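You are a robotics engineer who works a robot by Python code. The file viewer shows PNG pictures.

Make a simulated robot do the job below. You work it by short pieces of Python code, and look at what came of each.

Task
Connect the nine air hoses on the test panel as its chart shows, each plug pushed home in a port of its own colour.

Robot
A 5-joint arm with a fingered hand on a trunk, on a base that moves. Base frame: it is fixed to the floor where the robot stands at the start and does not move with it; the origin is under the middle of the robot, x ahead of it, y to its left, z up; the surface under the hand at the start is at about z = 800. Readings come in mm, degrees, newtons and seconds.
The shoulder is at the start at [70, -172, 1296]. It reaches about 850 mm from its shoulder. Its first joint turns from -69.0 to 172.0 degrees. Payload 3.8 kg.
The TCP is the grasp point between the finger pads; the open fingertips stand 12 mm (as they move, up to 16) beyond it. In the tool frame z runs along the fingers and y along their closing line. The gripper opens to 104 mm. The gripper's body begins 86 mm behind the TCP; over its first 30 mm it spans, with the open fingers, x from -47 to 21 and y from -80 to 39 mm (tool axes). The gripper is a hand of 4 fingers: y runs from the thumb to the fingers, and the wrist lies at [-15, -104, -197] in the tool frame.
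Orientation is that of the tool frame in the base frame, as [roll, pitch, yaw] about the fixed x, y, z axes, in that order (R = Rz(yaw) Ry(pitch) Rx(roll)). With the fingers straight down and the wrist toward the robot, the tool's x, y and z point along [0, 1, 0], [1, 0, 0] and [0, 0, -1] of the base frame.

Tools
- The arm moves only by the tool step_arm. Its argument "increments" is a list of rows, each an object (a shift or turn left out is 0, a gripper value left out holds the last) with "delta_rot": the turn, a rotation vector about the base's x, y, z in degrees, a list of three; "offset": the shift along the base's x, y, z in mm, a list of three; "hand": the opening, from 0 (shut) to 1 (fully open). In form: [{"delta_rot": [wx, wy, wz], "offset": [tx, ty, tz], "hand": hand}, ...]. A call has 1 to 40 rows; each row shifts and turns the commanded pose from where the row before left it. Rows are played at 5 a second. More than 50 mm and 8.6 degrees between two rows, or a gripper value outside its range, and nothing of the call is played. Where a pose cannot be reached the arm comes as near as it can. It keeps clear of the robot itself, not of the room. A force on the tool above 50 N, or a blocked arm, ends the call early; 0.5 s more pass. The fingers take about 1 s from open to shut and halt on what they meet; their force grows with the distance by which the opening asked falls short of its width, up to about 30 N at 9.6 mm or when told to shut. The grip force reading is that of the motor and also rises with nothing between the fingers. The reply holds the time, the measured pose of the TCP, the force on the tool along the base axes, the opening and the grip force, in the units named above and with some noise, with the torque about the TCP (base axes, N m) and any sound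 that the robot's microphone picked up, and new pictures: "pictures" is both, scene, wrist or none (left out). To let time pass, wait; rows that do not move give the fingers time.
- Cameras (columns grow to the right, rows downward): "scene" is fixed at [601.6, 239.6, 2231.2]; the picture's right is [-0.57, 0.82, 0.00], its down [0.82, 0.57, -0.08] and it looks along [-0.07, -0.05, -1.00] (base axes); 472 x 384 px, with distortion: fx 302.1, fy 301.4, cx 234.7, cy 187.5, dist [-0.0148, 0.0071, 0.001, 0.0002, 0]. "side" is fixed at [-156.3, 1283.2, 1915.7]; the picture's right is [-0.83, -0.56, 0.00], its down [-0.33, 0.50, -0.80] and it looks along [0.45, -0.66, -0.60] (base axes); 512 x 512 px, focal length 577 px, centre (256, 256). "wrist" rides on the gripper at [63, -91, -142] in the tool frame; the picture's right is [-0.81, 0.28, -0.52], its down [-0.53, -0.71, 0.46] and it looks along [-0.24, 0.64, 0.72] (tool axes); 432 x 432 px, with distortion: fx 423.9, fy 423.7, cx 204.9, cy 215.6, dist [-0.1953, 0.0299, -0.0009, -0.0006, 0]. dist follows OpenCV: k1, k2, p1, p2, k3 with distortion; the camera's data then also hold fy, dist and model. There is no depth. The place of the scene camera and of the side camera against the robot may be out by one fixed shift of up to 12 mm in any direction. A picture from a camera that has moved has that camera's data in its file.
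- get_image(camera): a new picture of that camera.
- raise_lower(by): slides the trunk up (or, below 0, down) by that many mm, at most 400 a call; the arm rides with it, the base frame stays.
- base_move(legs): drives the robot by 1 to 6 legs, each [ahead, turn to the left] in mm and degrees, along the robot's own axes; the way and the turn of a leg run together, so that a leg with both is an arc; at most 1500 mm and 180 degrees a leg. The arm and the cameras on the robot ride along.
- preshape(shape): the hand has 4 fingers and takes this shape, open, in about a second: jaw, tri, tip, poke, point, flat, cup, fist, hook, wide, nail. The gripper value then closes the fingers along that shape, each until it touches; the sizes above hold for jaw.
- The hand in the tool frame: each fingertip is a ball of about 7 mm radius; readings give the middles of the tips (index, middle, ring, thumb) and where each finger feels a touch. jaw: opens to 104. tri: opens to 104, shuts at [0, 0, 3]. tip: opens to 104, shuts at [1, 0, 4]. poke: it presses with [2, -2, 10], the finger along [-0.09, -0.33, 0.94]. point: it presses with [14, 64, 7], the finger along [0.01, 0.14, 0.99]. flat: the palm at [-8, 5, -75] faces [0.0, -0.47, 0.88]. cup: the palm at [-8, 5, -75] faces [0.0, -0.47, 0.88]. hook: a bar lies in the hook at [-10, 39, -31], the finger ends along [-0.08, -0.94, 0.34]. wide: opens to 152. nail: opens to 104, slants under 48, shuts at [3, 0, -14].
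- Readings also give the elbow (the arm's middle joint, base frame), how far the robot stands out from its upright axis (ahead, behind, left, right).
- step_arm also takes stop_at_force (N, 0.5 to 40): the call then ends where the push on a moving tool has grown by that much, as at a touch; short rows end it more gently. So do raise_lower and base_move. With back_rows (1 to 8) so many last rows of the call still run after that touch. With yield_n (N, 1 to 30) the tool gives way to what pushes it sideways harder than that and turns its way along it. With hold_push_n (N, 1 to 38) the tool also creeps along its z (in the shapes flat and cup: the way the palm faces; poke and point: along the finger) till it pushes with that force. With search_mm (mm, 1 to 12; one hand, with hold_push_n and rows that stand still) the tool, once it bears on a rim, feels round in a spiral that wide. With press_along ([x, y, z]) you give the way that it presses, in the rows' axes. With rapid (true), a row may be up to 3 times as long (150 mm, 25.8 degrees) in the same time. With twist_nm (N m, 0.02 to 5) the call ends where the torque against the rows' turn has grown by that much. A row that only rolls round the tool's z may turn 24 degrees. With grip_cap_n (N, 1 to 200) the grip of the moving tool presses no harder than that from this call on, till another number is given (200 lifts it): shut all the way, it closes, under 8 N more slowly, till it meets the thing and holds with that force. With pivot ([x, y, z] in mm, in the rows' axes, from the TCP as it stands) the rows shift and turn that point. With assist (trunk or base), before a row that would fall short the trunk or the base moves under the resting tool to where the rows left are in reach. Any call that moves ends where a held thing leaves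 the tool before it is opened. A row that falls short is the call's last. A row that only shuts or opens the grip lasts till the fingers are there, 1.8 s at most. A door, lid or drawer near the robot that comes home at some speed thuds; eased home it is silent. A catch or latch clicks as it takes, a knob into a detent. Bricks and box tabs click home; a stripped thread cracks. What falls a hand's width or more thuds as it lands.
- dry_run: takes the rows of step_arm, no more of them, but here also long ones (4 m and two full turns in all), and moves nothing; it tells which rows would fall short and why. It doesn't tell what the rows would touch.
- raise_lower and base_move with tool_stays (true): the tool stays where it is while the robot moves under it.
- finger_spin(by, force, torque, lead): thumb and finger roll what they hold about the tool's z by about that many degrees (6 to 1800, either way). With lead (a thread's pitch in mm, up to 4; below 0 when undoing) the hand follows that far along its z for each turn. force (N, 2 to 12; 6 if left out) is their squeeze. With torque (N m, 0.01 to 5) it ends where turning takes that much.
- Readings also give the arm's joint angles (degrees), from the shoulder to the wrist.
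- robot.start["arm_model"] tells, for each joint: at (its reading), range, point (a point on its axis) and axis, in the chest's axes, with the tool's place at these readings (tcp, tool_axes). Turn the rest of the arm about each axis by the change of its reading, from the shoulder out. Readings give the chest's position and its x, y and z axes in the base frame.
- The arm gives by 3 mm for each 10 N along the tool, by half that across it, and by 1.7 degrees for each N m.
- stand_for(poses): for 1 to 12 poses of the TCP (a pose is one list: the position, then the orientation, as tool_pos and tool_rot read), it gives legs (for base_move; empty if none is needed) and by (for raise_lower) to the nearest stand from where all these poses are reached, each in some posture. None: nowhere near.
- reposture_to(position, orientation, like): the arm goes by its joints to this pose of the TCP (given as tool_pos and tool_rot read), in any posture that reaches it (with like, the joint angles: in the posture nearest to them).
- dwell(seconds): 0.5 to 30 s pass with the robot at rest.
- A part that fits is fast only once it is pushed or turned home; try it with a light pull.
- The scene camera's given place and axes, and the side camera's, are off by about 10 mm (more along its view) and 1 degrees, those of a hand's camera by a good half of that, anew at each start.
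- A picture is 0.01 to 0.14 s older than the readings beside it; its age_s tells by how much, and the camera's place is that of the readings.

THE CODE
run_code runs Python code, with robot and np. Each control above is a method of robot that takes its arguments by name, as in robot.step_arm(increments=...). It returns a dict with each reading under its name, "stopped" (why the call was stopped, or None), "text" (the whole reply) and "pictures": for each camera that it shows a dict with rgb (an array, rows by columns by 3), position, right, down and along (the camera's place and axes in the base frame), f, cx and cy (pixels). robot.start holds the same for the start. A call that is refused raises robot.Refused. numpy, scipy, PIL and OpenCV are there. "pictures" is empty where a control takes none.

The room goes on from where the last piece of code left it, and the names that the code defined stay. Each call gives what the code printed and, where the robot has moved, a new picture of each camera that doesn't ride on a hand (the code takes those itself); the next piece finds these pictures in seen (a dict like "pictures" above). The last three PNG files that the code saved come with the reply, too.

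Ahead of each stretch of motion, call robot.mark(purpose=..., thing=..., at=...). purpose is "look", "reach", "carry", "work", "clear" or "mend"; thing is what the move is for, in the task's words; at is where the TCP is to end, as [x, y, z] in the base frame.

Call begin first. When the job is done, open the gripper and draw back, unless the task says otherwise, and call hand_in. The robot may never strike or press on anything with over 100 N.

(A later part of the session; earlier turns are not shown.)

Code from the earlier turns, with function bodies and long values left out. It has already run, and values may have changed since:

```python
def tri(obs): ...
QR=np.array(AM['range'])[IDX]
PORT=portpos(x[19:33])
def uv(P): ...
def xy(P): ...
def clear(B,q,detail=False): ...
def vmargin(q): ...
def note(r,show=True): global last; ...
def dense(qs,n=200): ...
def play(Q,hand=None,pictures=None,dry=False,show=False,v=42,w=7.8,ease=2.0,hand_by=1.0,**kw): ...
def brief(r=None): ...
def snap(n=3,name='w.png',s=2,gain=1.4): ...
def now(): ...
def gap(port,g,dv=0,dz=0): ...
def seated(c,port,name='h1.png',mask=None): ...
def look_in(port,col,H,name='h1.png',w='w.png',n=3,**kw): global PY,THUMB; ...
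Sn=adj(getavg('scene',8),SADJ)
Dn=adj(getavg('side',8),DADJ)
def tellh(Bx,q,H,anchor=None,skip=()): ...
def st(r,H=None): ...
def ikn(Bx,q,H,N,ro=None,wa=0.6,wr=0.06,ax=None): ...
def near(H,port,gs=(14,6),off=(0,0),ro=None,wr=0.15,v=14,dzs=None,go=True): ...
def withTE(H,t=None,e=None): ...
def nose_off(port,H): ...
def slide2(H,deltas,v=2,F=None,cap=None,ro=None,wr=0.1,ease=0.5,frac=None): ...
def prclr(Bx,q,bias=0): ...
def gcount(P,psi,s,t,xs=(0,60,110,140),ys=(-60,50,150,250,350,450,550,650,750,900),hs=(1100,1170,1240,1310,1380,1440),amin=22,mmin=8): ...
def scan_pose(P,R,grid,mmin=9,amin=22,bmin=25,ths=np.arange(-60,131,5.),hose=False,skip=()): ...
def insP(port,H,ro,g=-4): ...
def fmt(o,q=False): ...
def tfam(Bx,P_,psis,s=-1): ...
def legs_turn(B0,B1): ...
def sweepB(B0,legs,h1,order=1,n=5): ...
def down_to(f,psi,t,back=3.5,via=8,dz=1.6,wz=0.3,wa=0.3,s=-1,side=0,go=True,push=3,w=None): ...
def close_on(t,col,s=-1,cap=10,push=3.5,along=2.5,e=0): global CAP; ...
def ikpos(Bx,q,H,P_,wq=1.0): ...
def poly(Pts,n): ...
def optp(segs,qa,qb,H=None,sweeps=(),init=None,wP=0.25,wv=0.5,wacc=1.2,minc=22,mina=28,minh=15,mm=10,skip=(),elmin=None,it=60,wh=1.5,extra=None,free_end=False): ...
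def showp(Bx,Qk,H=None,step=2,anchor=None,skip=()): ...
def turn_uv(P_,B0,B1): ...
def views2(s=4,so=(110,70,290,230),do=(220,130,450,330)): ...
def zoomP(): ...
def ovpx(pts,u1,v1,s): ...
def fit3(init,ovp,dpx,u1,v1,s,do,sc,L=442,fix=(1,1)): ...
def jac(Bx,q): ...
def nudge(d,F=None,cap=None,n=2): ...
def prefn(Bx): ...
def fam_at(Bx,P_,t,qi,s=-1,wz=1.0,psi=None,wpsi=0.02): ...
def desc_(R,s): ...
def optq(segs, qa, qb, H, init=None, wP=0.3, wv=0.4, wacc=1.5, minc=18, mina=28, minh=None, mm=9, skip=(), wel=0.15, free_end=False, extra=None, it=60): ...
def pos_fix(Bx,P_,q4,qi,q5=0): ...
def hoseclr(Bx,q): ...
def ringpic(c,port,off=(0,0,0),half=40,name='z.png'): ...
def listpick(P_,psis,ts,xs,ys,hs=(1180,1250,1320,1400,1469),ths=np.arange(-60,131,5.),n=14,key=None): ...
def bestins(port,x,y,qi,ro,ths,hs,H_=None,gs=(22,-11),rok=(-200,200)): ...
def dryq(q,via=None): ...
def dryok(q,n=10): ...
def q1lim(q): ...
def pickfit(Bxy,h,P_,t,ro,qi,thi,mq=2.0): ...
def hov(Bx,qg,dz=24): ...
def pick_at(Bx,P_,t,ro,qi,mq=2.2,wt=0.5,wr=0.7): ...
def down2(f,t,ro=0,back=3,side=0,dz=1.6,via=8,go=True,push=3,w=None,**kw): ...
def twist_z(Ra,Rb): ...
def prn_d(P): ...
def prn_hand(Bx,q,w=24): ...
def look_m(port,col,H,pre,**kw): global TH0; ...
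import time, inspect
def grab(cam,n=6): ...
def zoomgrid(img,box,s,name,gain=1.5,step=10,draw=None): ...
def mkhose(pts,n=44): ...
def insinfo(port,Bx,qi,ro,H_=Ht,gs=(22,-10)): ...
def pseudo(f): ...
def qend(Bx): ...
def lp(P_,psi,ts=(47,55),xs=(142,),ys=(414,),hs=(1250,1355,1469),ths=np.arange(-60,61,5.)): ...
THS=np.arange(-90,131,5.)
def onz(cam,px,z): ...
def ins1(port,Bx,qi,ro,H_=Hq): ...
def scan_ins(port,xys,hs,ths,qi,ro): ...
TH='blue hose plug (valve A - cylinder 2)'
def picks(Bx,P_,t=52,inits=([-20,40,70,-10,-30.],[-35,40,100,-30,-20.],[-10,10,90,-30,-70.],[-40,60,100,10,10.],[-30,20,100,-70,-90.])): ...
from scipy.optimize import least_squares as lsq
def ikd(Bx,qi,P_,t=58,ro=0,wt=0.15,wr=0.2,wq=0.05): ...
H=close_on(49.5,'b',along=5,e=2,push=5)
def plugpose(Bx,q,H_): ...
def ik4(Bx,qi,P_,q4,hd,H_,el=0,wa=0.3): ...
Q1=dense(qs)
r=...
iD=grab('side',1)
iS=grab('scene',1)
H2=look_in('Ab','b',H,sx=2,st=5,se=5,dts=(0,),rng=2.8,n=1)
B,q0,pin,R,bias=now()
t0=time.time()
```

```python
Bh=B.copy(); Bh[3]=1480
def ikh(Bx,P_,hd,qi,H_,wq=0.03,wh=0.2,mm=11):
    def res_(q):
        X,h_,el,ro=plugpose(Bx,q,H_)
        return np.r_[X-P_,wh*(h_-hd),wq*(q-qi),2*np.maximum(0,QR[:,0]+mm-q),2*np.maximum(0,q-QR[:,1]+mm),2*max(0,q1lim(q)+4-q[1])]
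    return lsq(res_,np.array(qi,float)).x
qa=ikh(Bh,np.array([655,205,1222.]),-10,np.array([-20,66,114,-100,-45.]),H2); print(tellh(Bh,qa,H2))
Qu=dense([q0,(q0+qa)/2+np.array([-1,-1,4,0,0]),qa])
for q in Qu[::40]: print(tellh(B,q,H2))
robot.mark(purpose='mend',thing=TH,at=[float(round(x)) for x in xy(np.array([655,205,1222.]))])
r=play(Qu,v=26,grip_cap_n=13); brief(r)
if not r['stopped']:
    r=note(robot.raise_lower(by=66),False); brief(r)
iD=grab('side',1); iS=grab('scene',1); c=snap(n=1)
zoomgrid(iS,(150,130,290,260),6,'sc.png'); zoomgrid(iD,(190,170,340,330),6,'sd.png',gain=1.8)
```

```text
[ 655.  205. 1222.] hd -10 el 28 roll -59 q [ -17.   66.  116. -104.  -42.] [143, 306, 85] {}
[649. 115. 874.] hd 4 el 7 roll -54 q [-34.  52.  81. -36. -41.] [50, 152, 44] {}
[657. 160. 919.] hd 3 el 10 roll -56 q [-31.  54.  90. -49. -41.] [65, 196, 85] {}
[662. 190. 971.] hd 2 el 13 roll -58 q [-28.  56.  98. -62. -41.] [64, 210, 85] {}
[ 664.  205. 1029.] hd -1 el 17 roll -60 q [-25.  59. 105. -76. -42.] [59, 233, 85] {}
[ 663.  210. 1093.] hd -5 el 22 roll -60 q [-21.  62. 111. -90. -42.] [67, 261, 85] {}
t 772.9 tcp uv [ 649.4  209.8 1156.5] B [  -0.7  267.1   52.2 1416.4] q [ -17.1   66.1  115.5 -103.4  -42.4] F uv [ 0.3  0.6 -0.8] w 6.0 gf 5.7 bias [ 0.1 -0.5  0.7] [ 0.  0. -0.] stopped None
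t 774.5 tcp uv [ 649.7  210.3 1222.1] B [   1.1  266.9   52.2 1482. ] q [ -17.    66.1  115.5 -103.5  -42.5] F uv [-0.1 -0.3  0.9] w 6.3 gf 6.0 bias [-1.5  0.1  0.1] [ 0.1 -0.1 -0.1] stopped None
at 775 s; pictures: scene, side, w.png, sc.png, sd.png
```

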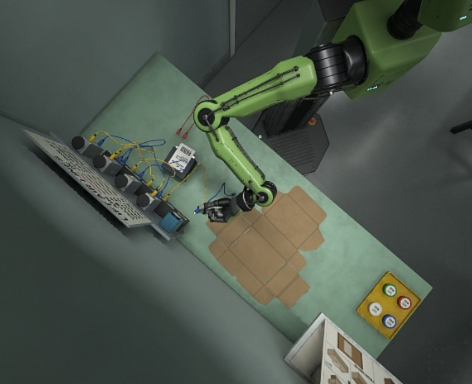

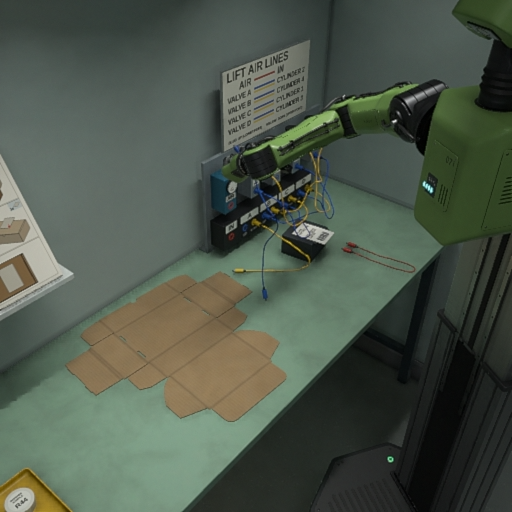

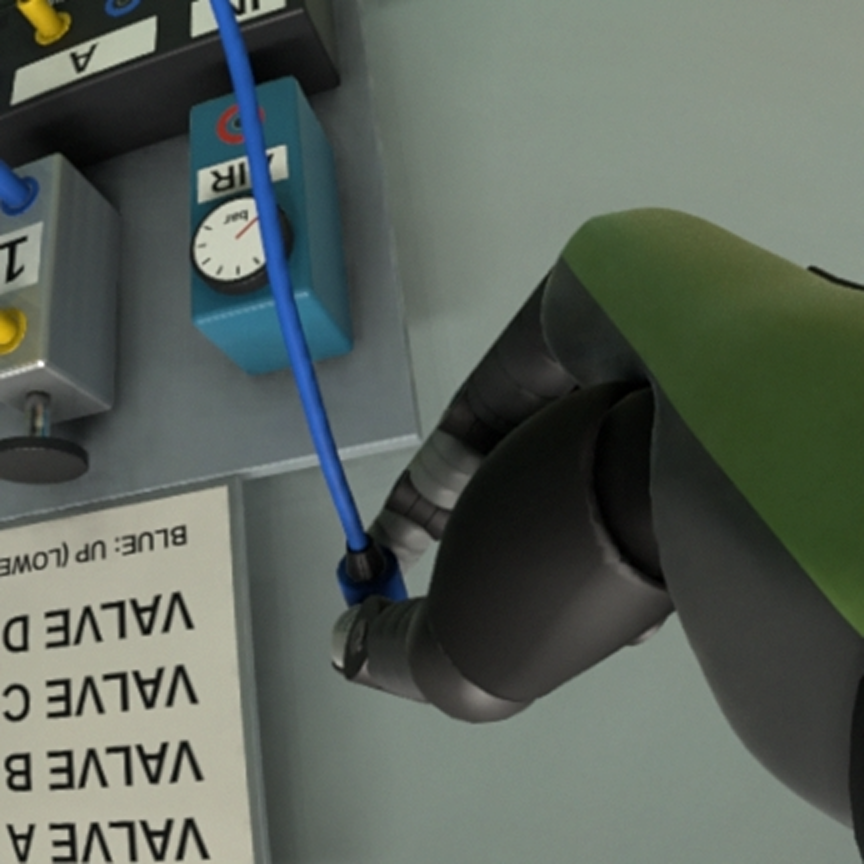

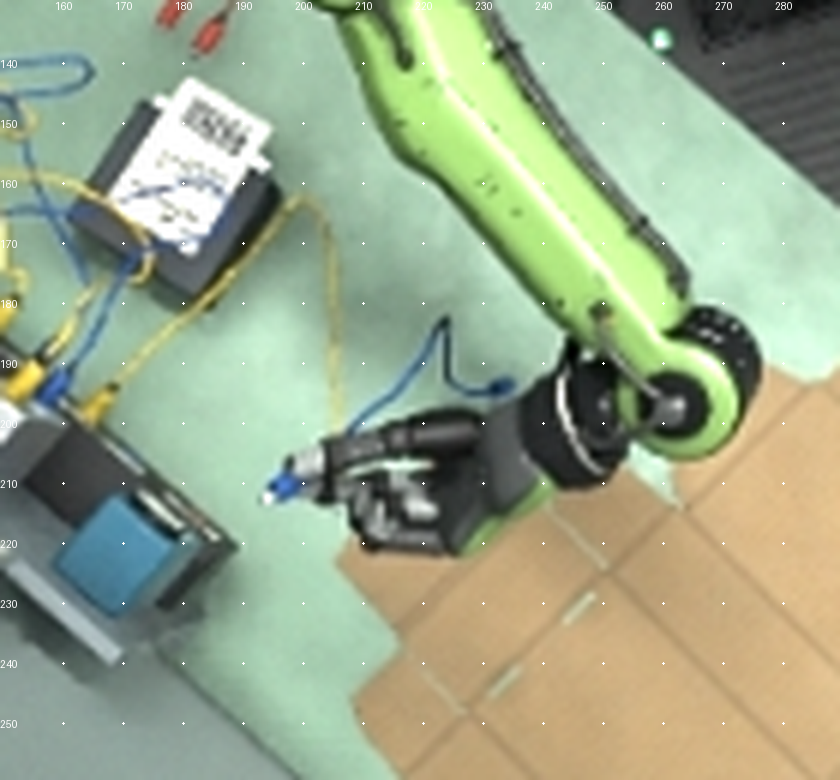

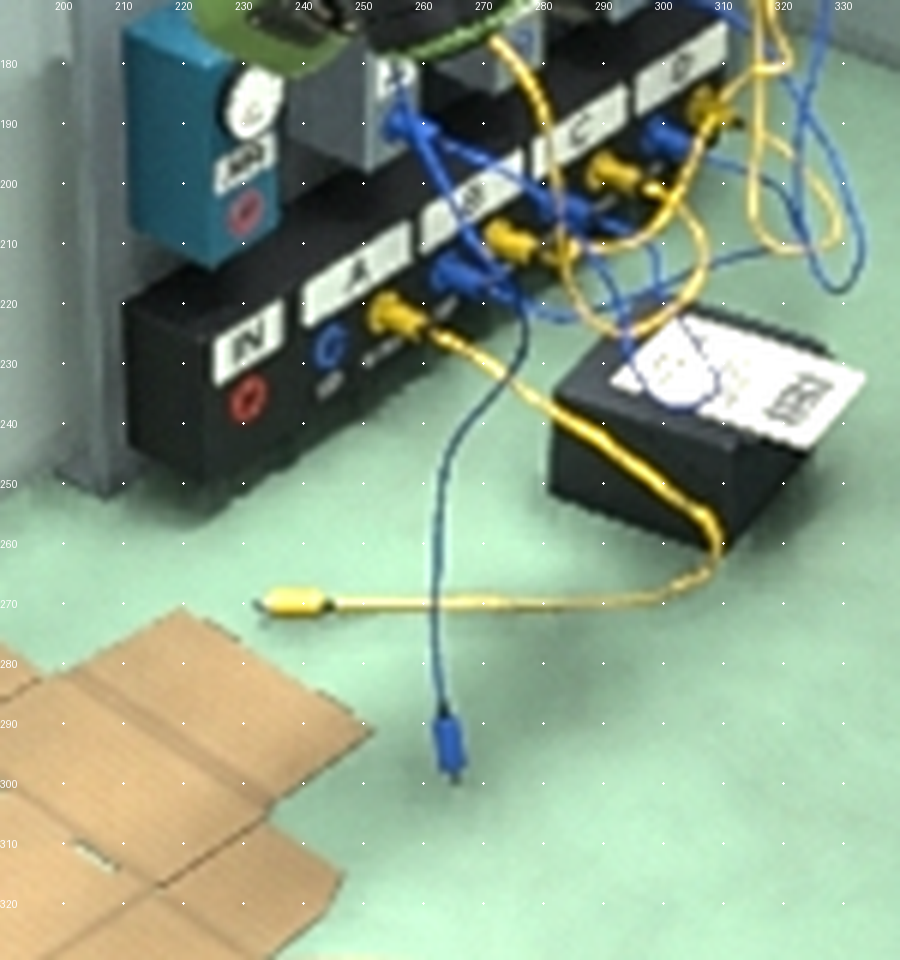

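```python
X,e=tri([(Sn,(233.5,193.5)),(Dn,(264.3,294))]); print(uv(X),e)
X,e=tri([(Sn,(223.7,182.5)),(Dn,(277,223))]); print(uv(X),e)
X,e=tri([(Sn,(224,192.5)),(Dn,(263,252))]); print(uv(X),e)
print(onz(Dn,(265.3,300),800))
iD=grab('side',1); iS=grab('scene',1)
H3=look_in(None,'b',H2,sx=2,st=5,se=5,dts=(0,),rng=2.8,n=1)
zoomgrid(iS,(190,160,260,225),12,'sc.png'); zoomgrid(iD,(220,200,320,320),8,'sd.png',gain=1.8)
```

```text
[519.62 243.02 817.24] [array([-0. ,  0.4]), array([ 0.6, -0. ])]
[ 521.36  192.93 1041.05] [array([-0. ,  0.2]), array([ 0.2, -0. ])]
[548.97 214.87 940.88] [array([-0. ,  0.6]), array([ 0.9, -0. ])]
[514.03 247.64 800.  ]
in hand [-2.15 -0.51  7.61 47.73 -0.47] sd [0.45 0.52 0.91 0.73 1.27] 49 49 0.38
rings {}
plug centre from the tips middle: along 4.8, outward 1.1; tips apart 23.0 w 6.3 gf 6.0 [[0.5, 5.9, 3.9], None, None, [-0.4, -7.9, 3.8]]
   e from the tips 1.5
at 775 s; pictures: h1.png, sc.png, sd.png
```

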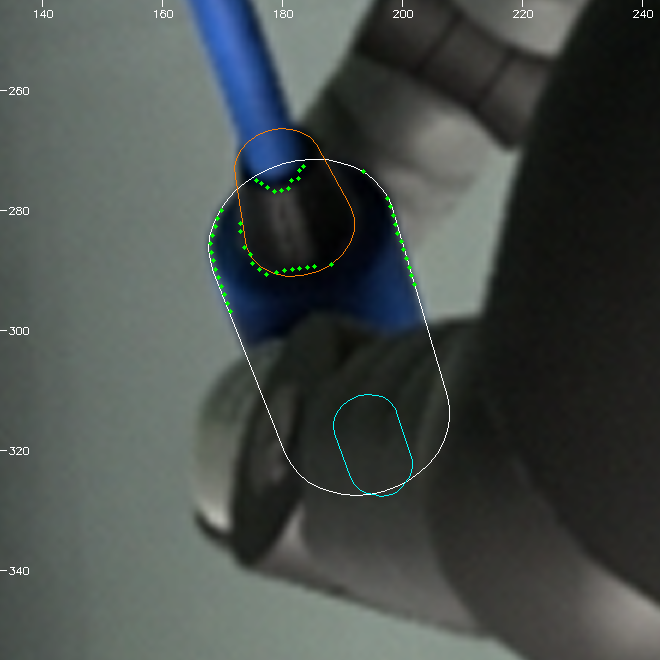

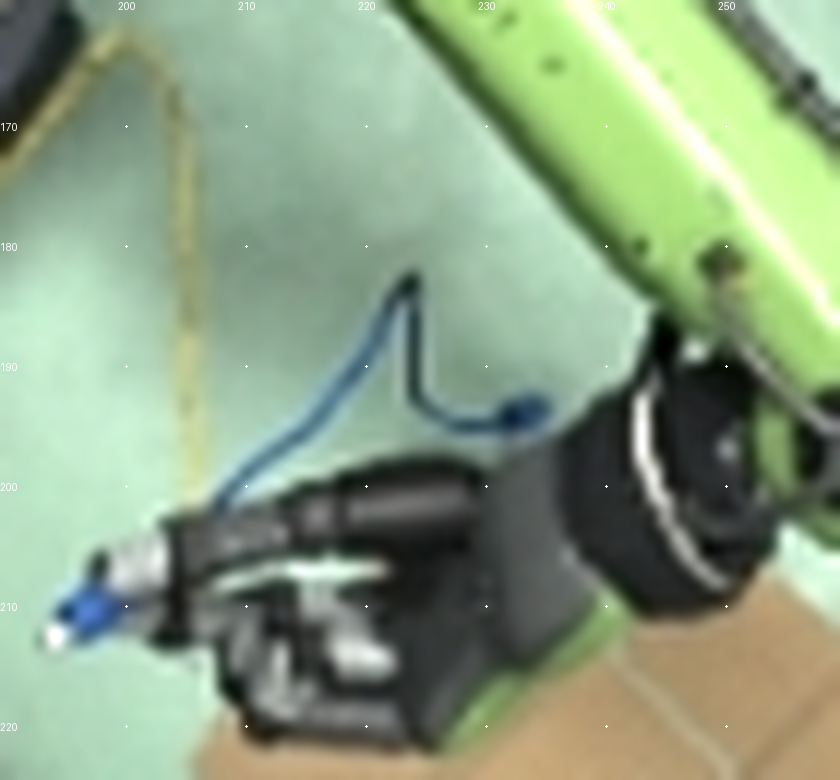

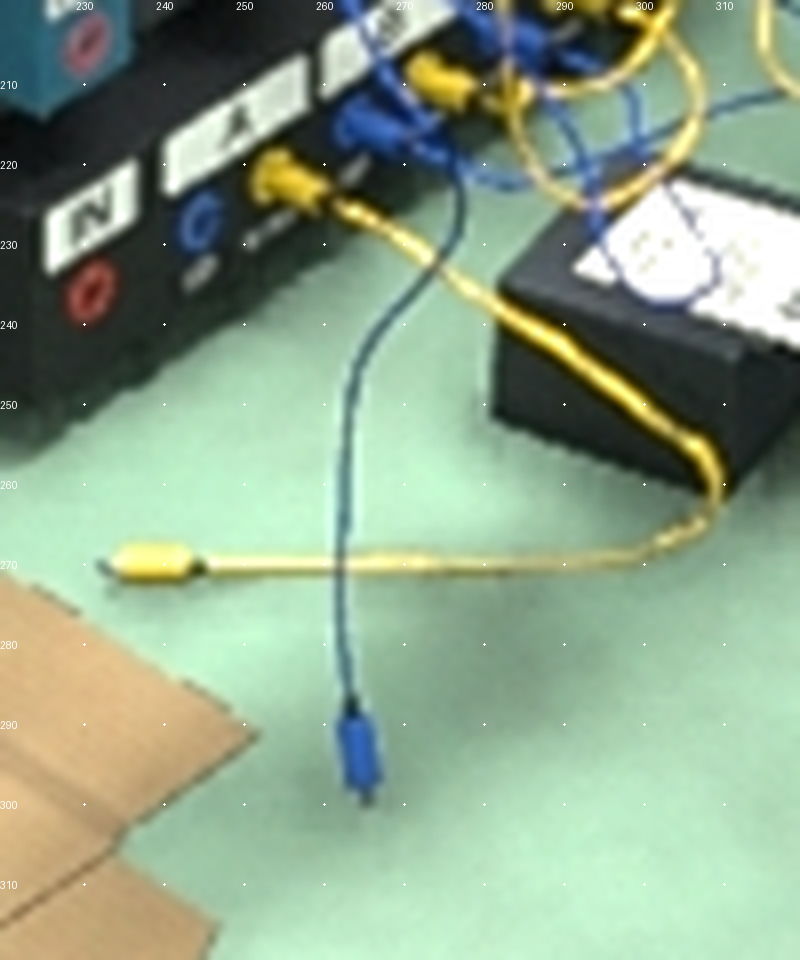

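```python
B,q0,pin,R,bias=now()
qa=ikh(B,np.array([725,250,1266.]),-8,q0+np.array([10,-2,-8,4,-8]),H3); print(tellh(B,qa,H3),clear(B,qa,True))
qv=ikh(B,np.array([682,222,1258.]),-10,(q0+qa)/2,H3); print(tellh(B,qv,H3))
r=play(dense([q0,qv,qa]),v=13,grip_cap_n=13); brief(r)
iD=grab('side',1); iS=grab('scene',1)
zoomgrid(iS,(170,160,270,260),8,'sc.png'); zoomgrid(iD,(170,170,320,330),6,'sd.png',gain=1.8)
```

```text
[ 725.  250. 1266.] hd -8 el 27 roll -51 q [ -2.  64. 107. -94. -50.] [90, 249, 85] {} {}
[ 682.  222. 1258.] hd -10 el 27 roll -55 q [ -10.   66.  113. -103.  -45.] [133, 281, 85] {}
t 777.4 tcp uv [ 717.2  254.2 1263.9] B [   0.9  266.9   52.2 1482. ] q [ -2.3  64.3 106.8 -94.1 -49.7] F uv [ 0.1 -0.2 -0.5] w 6.4 gf 5.9 bias [-0.7 -0.1 -0.4] [ 0.1 -0.1 -0. ] stopped None
at 778 s; pictures: scene, side, sc.png, sd.png
```

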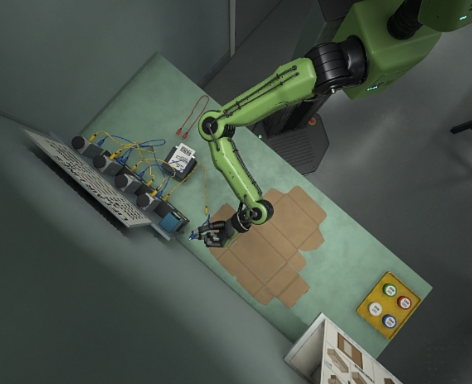

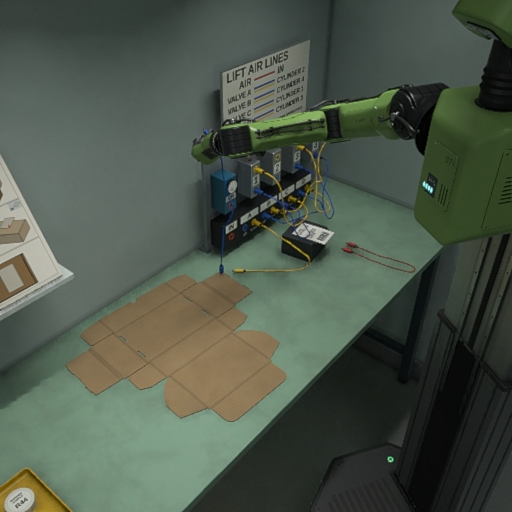

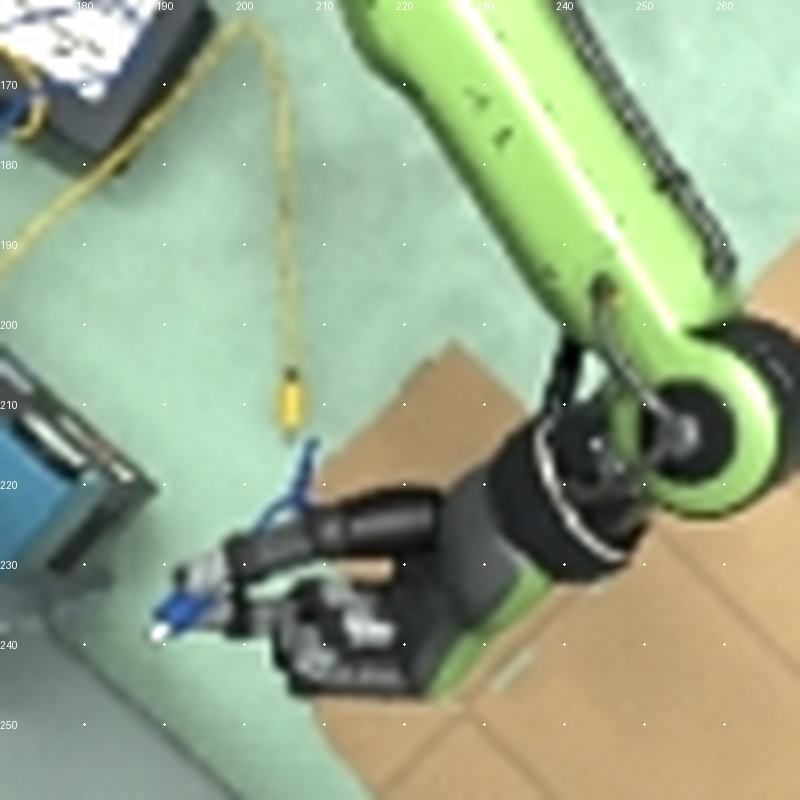

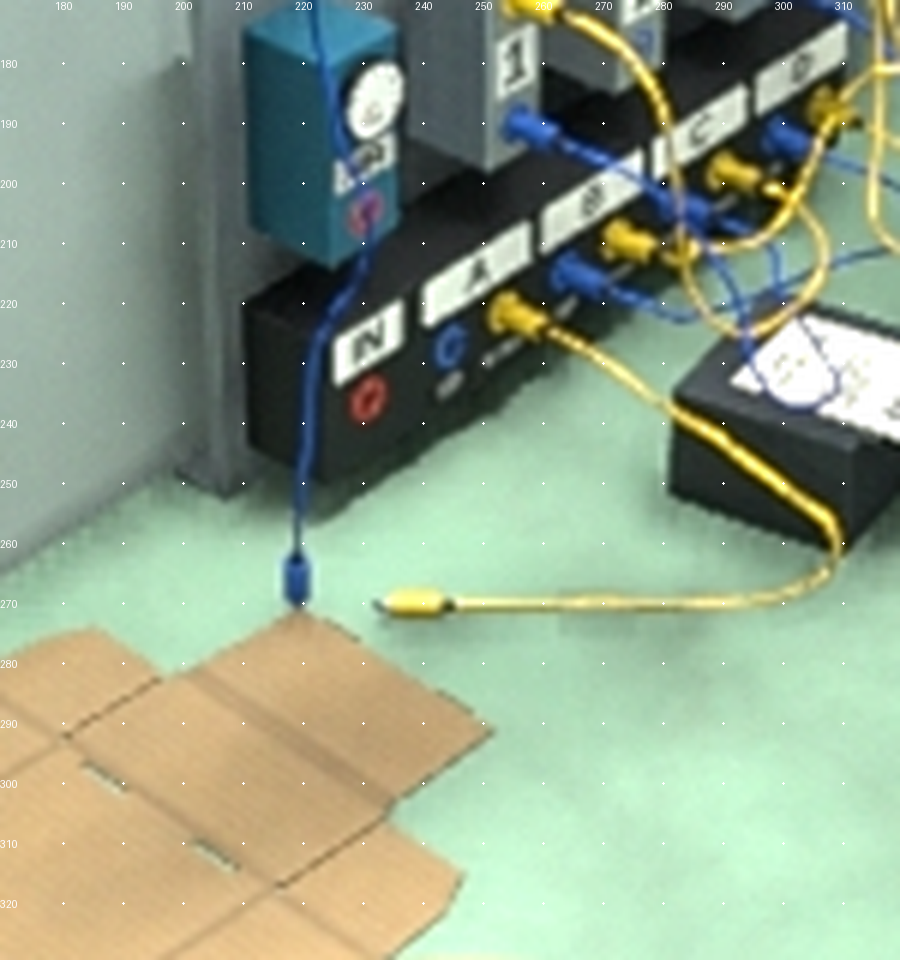

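```python
print([onz(Dn,(219,266),z).round() for z in (822,835,850)])
iD=grab('side',1)
b_=iD[250:285,205:240]; m=(b_[...,2]-b_[...,0]>35); ys,xs=np.nonzero(m[8:]); print('now at',xs.mean()+205,ys.mean()+258)
B,q0,pin,R,bias=now()
qs=[q0]; qe=qs_end=ik4(B,np.array([-34,52,81,-36,-41.]),np.array([650,120,940.]),-38,2,H3)
for k,P_ in enumerate(((706,247,1250),(680,228,1218),(655,185,1140),(648,140,1035))):
    qs.append(ikh(B,np.array(P_,float),-6,q0+(qe-q0)*(1266-P_[2])/326,H3,wq=0.08,wh=0.1))
qs.append(qe)
for q in qs: print(tellh(B,q,H3))
r=play(dense(qs),v=20,grip_cap_n=13); brief(r)
iD=grab('side',1); iS=grab('scene',1)
H2=look_in('Ab','b',H3,sx=2,st=5,se=5,dts=(0,),rng=2.8,n=1)
zoomgrid(iS,(150,130,290,260),6,'sc.png'); zoomgrid(iD,(170,190,340,340),5,'sd.png',gain=1.8)
```

```text
[array([710., 235., 822.]), array([698., 248., 835.]), array([684., 262., 850.])]
now at 223.55 269.9
[ 724.  250. 1266.] hd -8 el 27 roll -51 q [ -2.  64. 107. -94. -50.] [91, 249, 85] {}
[ 706.  247. 1250.] hd -6 el 26 roll -54 q [ -6.  64. 110. -96. -49.] [109, 266, 85] {}
[ 680.  228. 1218.] hd -6 el 23 roll -58 q [-11.  63. 111. -98. -47.] [134, 285, 85] {}
[ 655.  185. 1140.] hd -6 el 17 roll -64 q [-22.  60. 108. -92. -43.] [83, 276, 85] {}
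[ 648.  140. 1035.] hd -4 el 11 roll -63 q [-30.  56.  97. -70. -37.] [60, 220, 85] {}
[650. 120. 940.] hd 2 el 5 roll -52 q [-32.  51.  81. -38. -36.] [73, 190, 76] {}
t 785.3 tcp uv [641.1 124.8 940.3] B [   0.9  266.9   52.2 1482. ] q [-32.3  51.1  81.1 -38.  -36.3] F uv [ 0.8  0.2 -0.4] w 5.8 gf 6.5 bias [-1.2  1.9 -0.7] [-0.   0.   0.1] stopped None
in hand [-1.81 -0.77  7.05 40.9   1.28] sd [0.43 0.51 0.86 0.88 1.26] 62 62 0.34
rings {'Ab': ([0.9, 0.0], 11.78, 48)}
plug centre from the tips middle: along 3.5, outward 1.3; tips apart 23.6 w 5.8 gf 6.5 [[1.8, 6.0, 3.3], None, None, [-0.7, -8.6, 4.5]]
   e from the tips -0.2
nose-port uv [-74.7  50.8  72.5] axis off deg [8.5 8. ]
at 785 s; pictures: scene, side, h1.png, sc.png, sd.png
```

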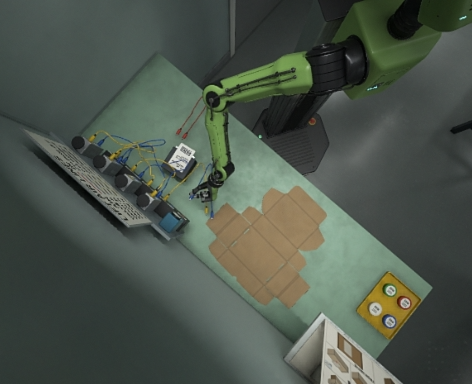

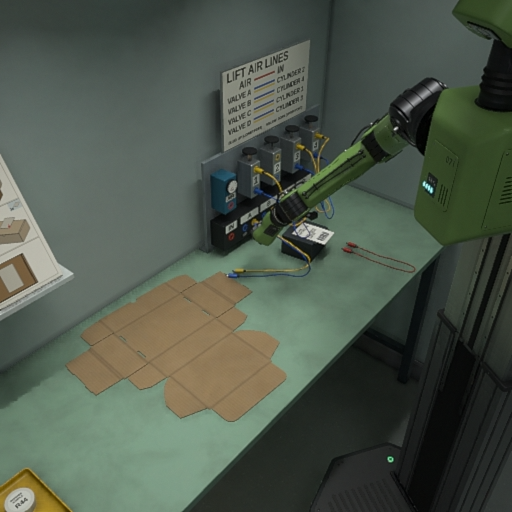

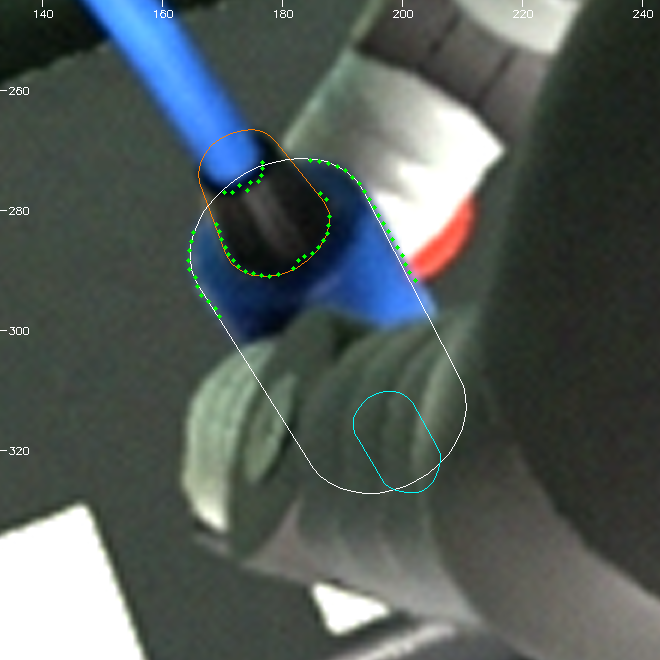

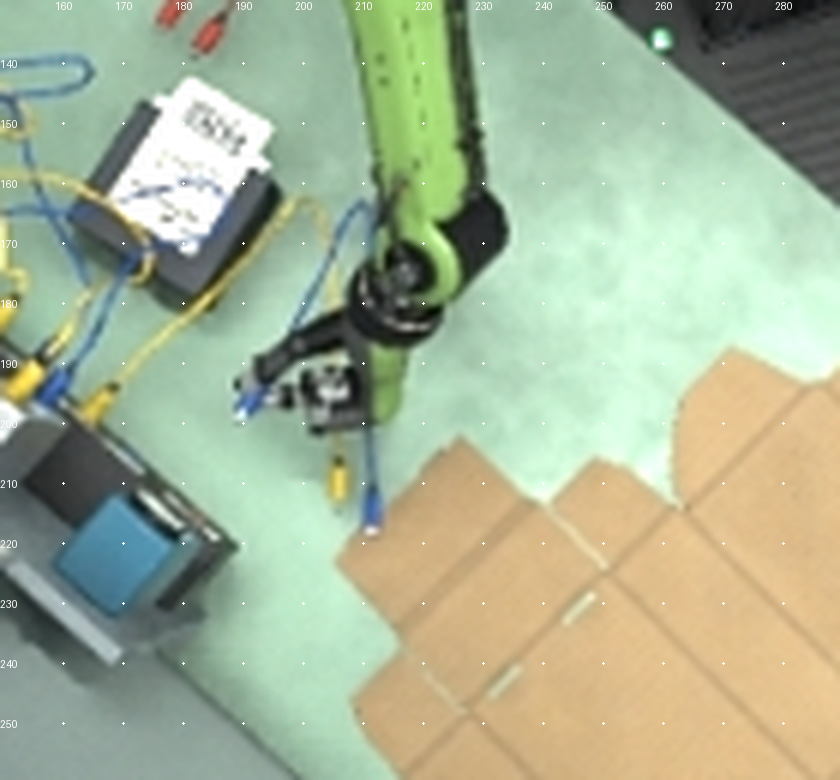

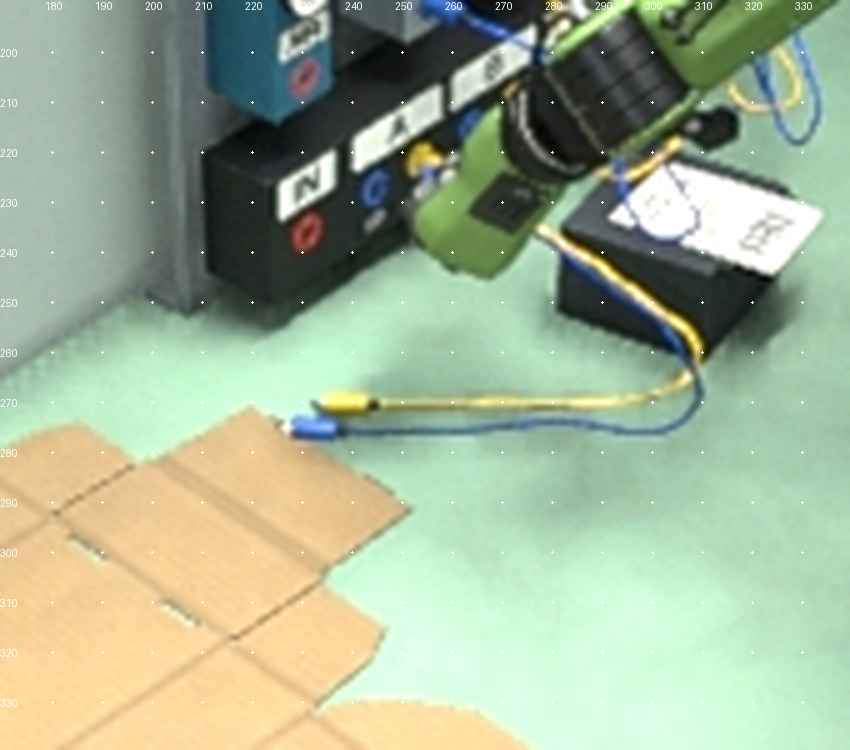

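```python
robot.mark(purpose='carry',thing=TH,at=[float(round(x)) for x in PORT['Ab']])
r=note(robot.raise_lower(by=-64),False); brief(r)
B,q0,pin,R,bias=now()
Hm=withTE(H2,t=43)
qb=ikn(B,np.array([-9,44,55,-52,-74.]),Hm,gap('Ab',24),ro=-78,wr=0.01)
print(tellh(B,qb,Hm))
r=play(dense([q0,(q0+qb)/2,qb]),v=20,grip_cap_n=13); brief(r)
iD=grab('side',1); iS=grab('scene',1)
H2=look_in('Ab','b',Hm,sx=2,st=5,se=5,dts=(0,),rng=2.8,n=2)
insinfo('Ab',B,qb,-78,H_=H2,gs=(-10,))
zoomgrid(iD,(170,190,340,340),5,'sd.png',gain=1.8)
```

```text
t 786.6 tcp uv [641.  121.7 878.1] B [  -1.3  267.6   52.2 1421. ] q [-31.9  50.7  80.5 -37.6 -36.9] F uv [-0.1  0.7  0.2] w 5.8 gf 5.9 bias [ 0.5 -1.6  0.5] [-0.  -0.1 -0. ] stopped None
[697.  74. 870.] hd 0 el -0 roll -75 q [ -7.  44.  53. -51. -66.] [24, 119, 35] {}
t 788.2 tcp uv [691.1  77.7 869.9] B [  -1.2  267.4   52.2 1421. ] q [ -7.3  43.6  53.6 -50.9 -65.6] F uv [ 0.1 -1.  -0.1] w 6.5 gf 5.5 bias [ 0.4 -0.7  0.2] [-0.1 -0.  -0. ] stopped None
in hand [-2.09 -1.14  7.2  40.42  0.39] sd [0.4  0.5  0.85 0.82 1.06] 63 64 0.33
rings {}
plug centre from the tips middle: along 3.9, outward 1.0; tips apart 22.3 w 6.5 gf 5.5 [[0.5, 5.7, 3.6], None, None, [-1.5, -7.9, 3.8]]
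   e from the tips 0.1
nose-port uv [-25.1   1.1   0.6] axis off deg [2.3 1.6]
   Ab [  -1.  268.   52. 1421.] [731.  74. 870.] hd 0 el 0 roll -75 q [  7.  43.  35. -45. -74.] [-10, 79, 34] {'manifold_hand': 10} m 33 {} {'face': 9.0}
at 788 s; pictures: scene, side, w.png, h1.png, sd.png
```

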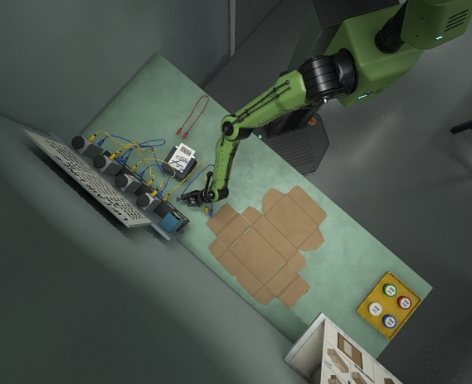

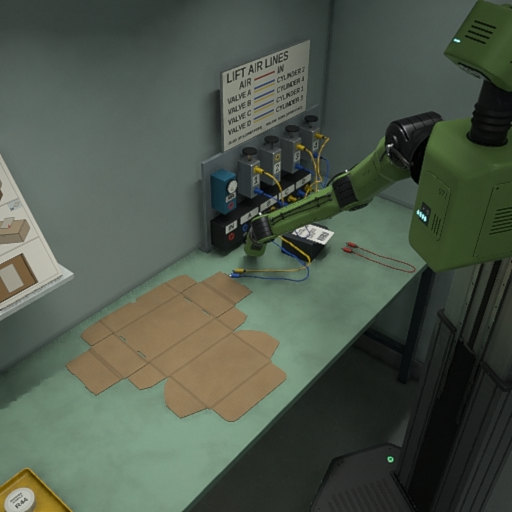

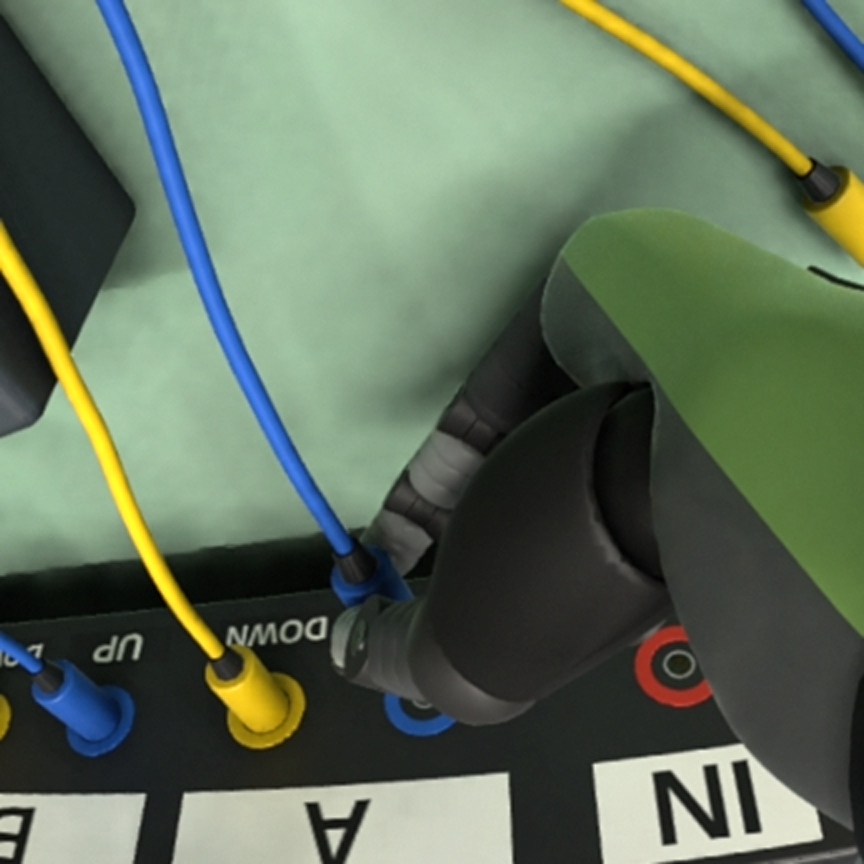

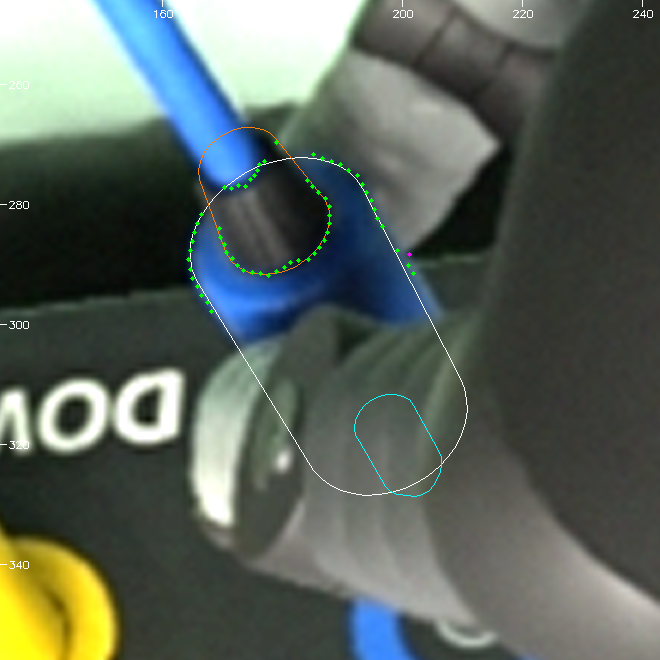

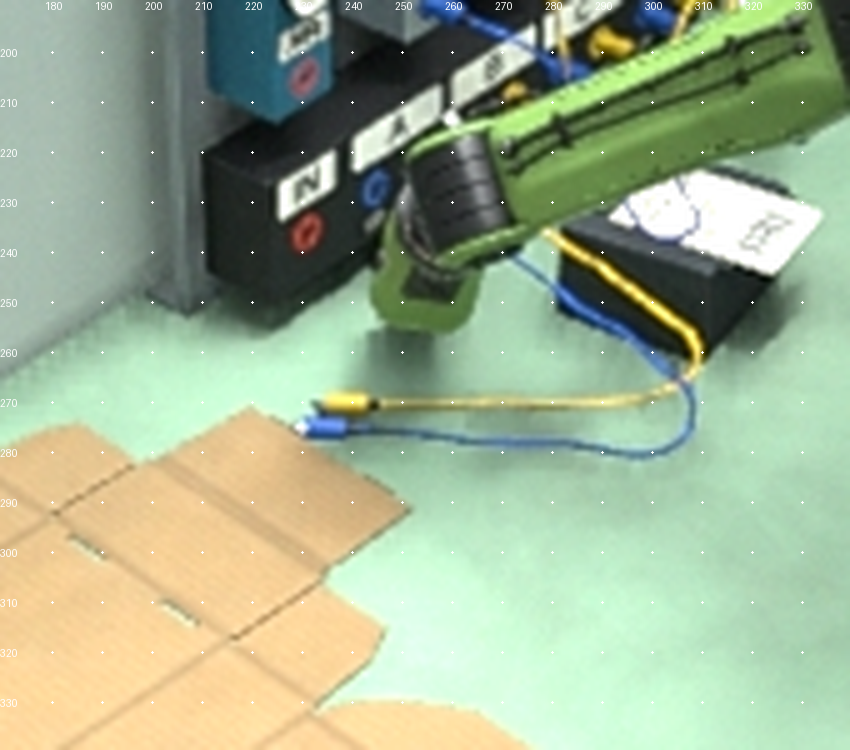

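```python
robot.mark(purpose='work',thing=TH,at=[float(round(x)) for x in PORT['Ab']])
near(H2,'Ab',(13,6),(0.5,0.1),-75,dzs=(0.5,0),wr=0.03)
H3=look_in('Ab','b',H2,sx=2,st=4,se=5,dts=(0,),rng=2.4,n=2)
print(nose_off('Ab',H3))
c=snap(n=2)
try: seated(c,'Ay',name='z.png')
except Exception as ex: print(ex)
```

```text
[708.  75. 870.] hd 0 el 0 roll -76 q [ -1.  43.  46. -51. -70.] [13, 103, 36] {}
[715.  75. 870.] hd 0 el 0 roll -76 q [  1.  43.  43. -49. -71.] [6, 96, 36] {'manifold_hand': 26}
t 789.1 tcp uv [710.8  77.9 870.7] B [  -0.9  267.7   52.2 1421. ] q [  1.8  42.9  42.4 -49.6 -71.5] F uv [-0.1 -0.4  0.1] w 6.6 gf 6.1 bias [ 0.4 -0.3 -0.3] [ 0.1 -0.  -0.1] stopped None
t 789.1 F [-0.1, -0.4, 0.1] w 6.6 gf 6.1 tips [1.3, 9.7, 5.2] [-0.9, -12.4, 2.7] touch [[1.0, 6.1, 3.6], None, None, [-1.0, -7.9, 2.4]] z 870.1 [-0.9 -0.1]
in hand [-2.35 -1.08  7.34 39.41 -0.89] sd [0.38 0.49 0.84 0.74 0.92] 68 68 0.3
rings {}
plug centre from the tips middle: along 4.1, outward 1.0; tips apart 22.3 w 6.6 gf 6.1 [[1.0, 6.1, 3.6], None, None, [-1.0, -7.9, 2.4]]
   e from the tips 0.3
nose-port uv [-5.3  0.2  1.2] axis off deg [0.5 1.2]
[-4.3   0.26  1.27]
Ay depth, dv, dz, angles (array([ 9.7,  0. ,  0.1, -1.3, -1.3]), array([0.6, 0.3, 0.4, 0.7, 0.9]), 78, 78)
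at 789 s; pictures: scene, side, h1.png, w.png, z.png
```

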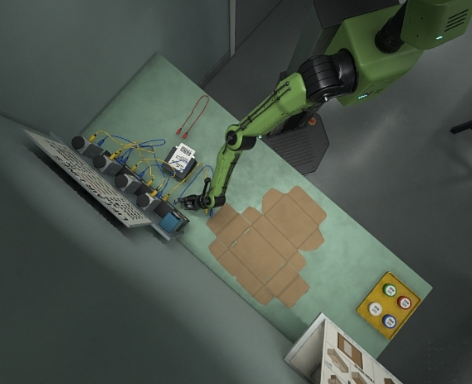

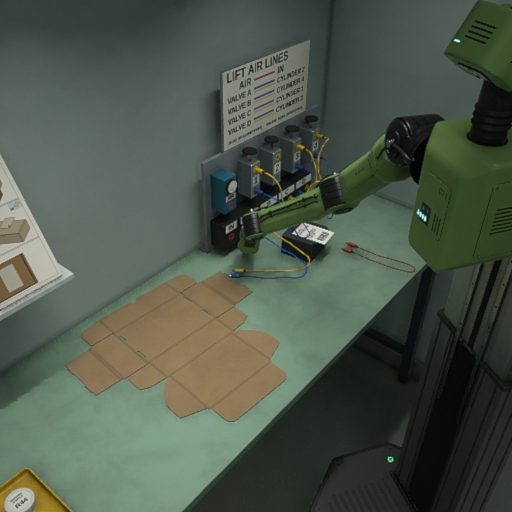

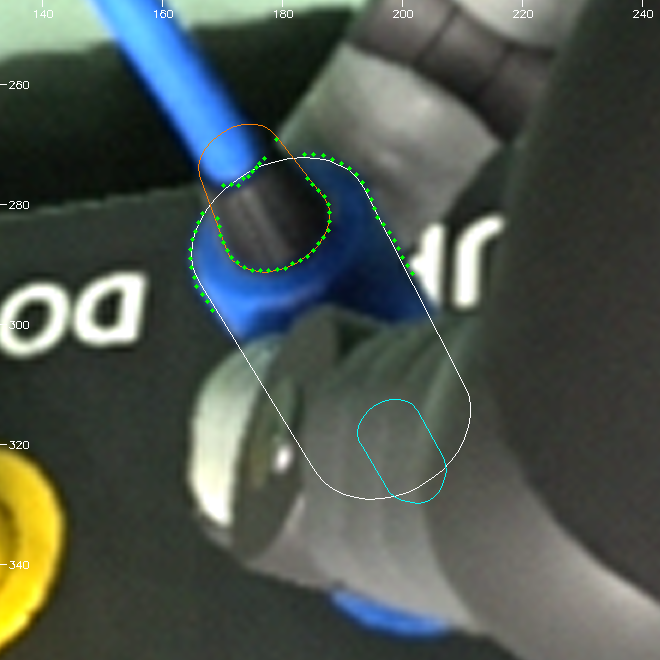

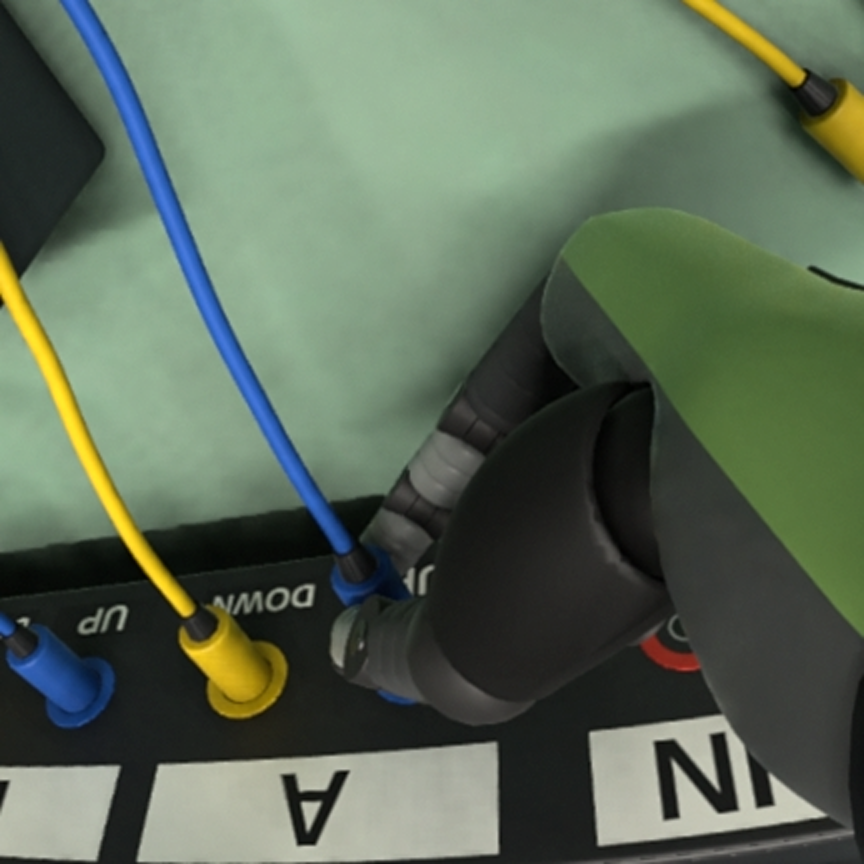

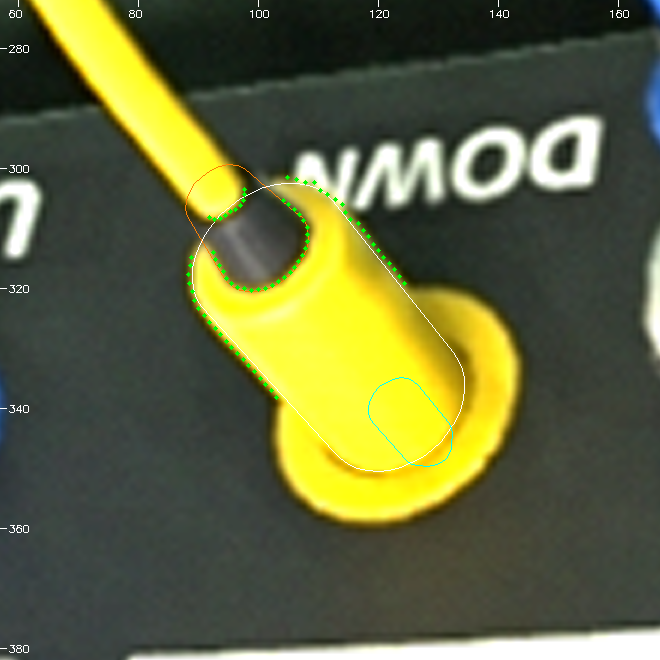

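```python
d=nose_off('Ab',H3)-np.array([0,0.3,0.2]); print(d)
r=slide2(H3,[(-d[0]-2,-d[1],-d[2]+0.3),(-d[0]+5,-d[1],-d[2]+0.3)],v=3,F=5,cap=14,wr=0.03)
d2=nose_off('Ab',H3); print(d2)
if d2[0]>1.5 and np.hypot(d2[1]-0.3,d2[2])<2.2:
    r=slide2(H3,[(3,0,0.5),(14,0,1.3)],v=2.4,F=17,cap=24,wr=0.06,frac=(0.3,0.6))
H4=look_in('Ab','b',H3,sx=2,st=6,se=6,dts=(0,),rng=2.4,n=2)
print(nose_off('Ab',H4))
```

```text
[-4.3  -0.04  1.07]
t 790.5 tcp uv [718.2  77.9 870.3] B [  -1.5  267.6   52.2 1421. ] q [  6.2  42.6  36.4 -47.6 -74.8] F uv [-3.   0.4 -0.4] w 7.5 gf 8.7 bias [ 0.1 -0.7  0.4] [0.  0.  0.1] stopped None
   heard None
t 790.5 F [-2.9, 0.7, -0.4] w 7.5 gf 8.7 tips [0.7, 9.7, 3.7] [-0.5, -13.2, 2.7] touch [[1.2, 6.1, 3.6], None, None, [-0.2, -7.6, 2.9]] z 869.4 [ 0.3 -0.3]
[3.21 0.34 0.08]
t 792.2 tcp uv [728.2  79.9 868.6] B [  -2.7  266.3   52.2 1420.5] q [ 11.2  42.6  29.2 -44.1 -77.3] F uv [-12.3   0.3  -2.9] w 4.8 gf 23.9 bias [ 1.1  2.5 -1.1] [ 0.  -0.1  0. ] stopped None
   heard snap
t 792.2 F [-12.2, 1.5, -2.9] w 4.8 gf 23.9 tips [0.7, 9.7, 3.7] [1.8, -11.8, 2.7] touch [[0.7, 6.4, 4.0], None, None, [2.1, -5.7, 2.5]] z 868.2 [0.1 1.5]
in hand [-0.42  0.08  7.47 39.91 -4.24] sd [0.38 0.5  0.83 0.93 0.91] 63 63 0.25
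rings {}
plug centre from the tips middle: along 3.9, outward 2.2; tips apart 21.6 w 4.8 gf 23.9 [[0.7, 6.4, 4.0], None, None, [2.1, -5.7, 2.5]]
   e from the tips -4.0
nose-port uv [10.4 -0.5 -1.5] axis off deg [-1.7  3. ]
[11.43 -0.58 -1.47]
at 792 s; pictures: scene, side, w.png, h1.png
```

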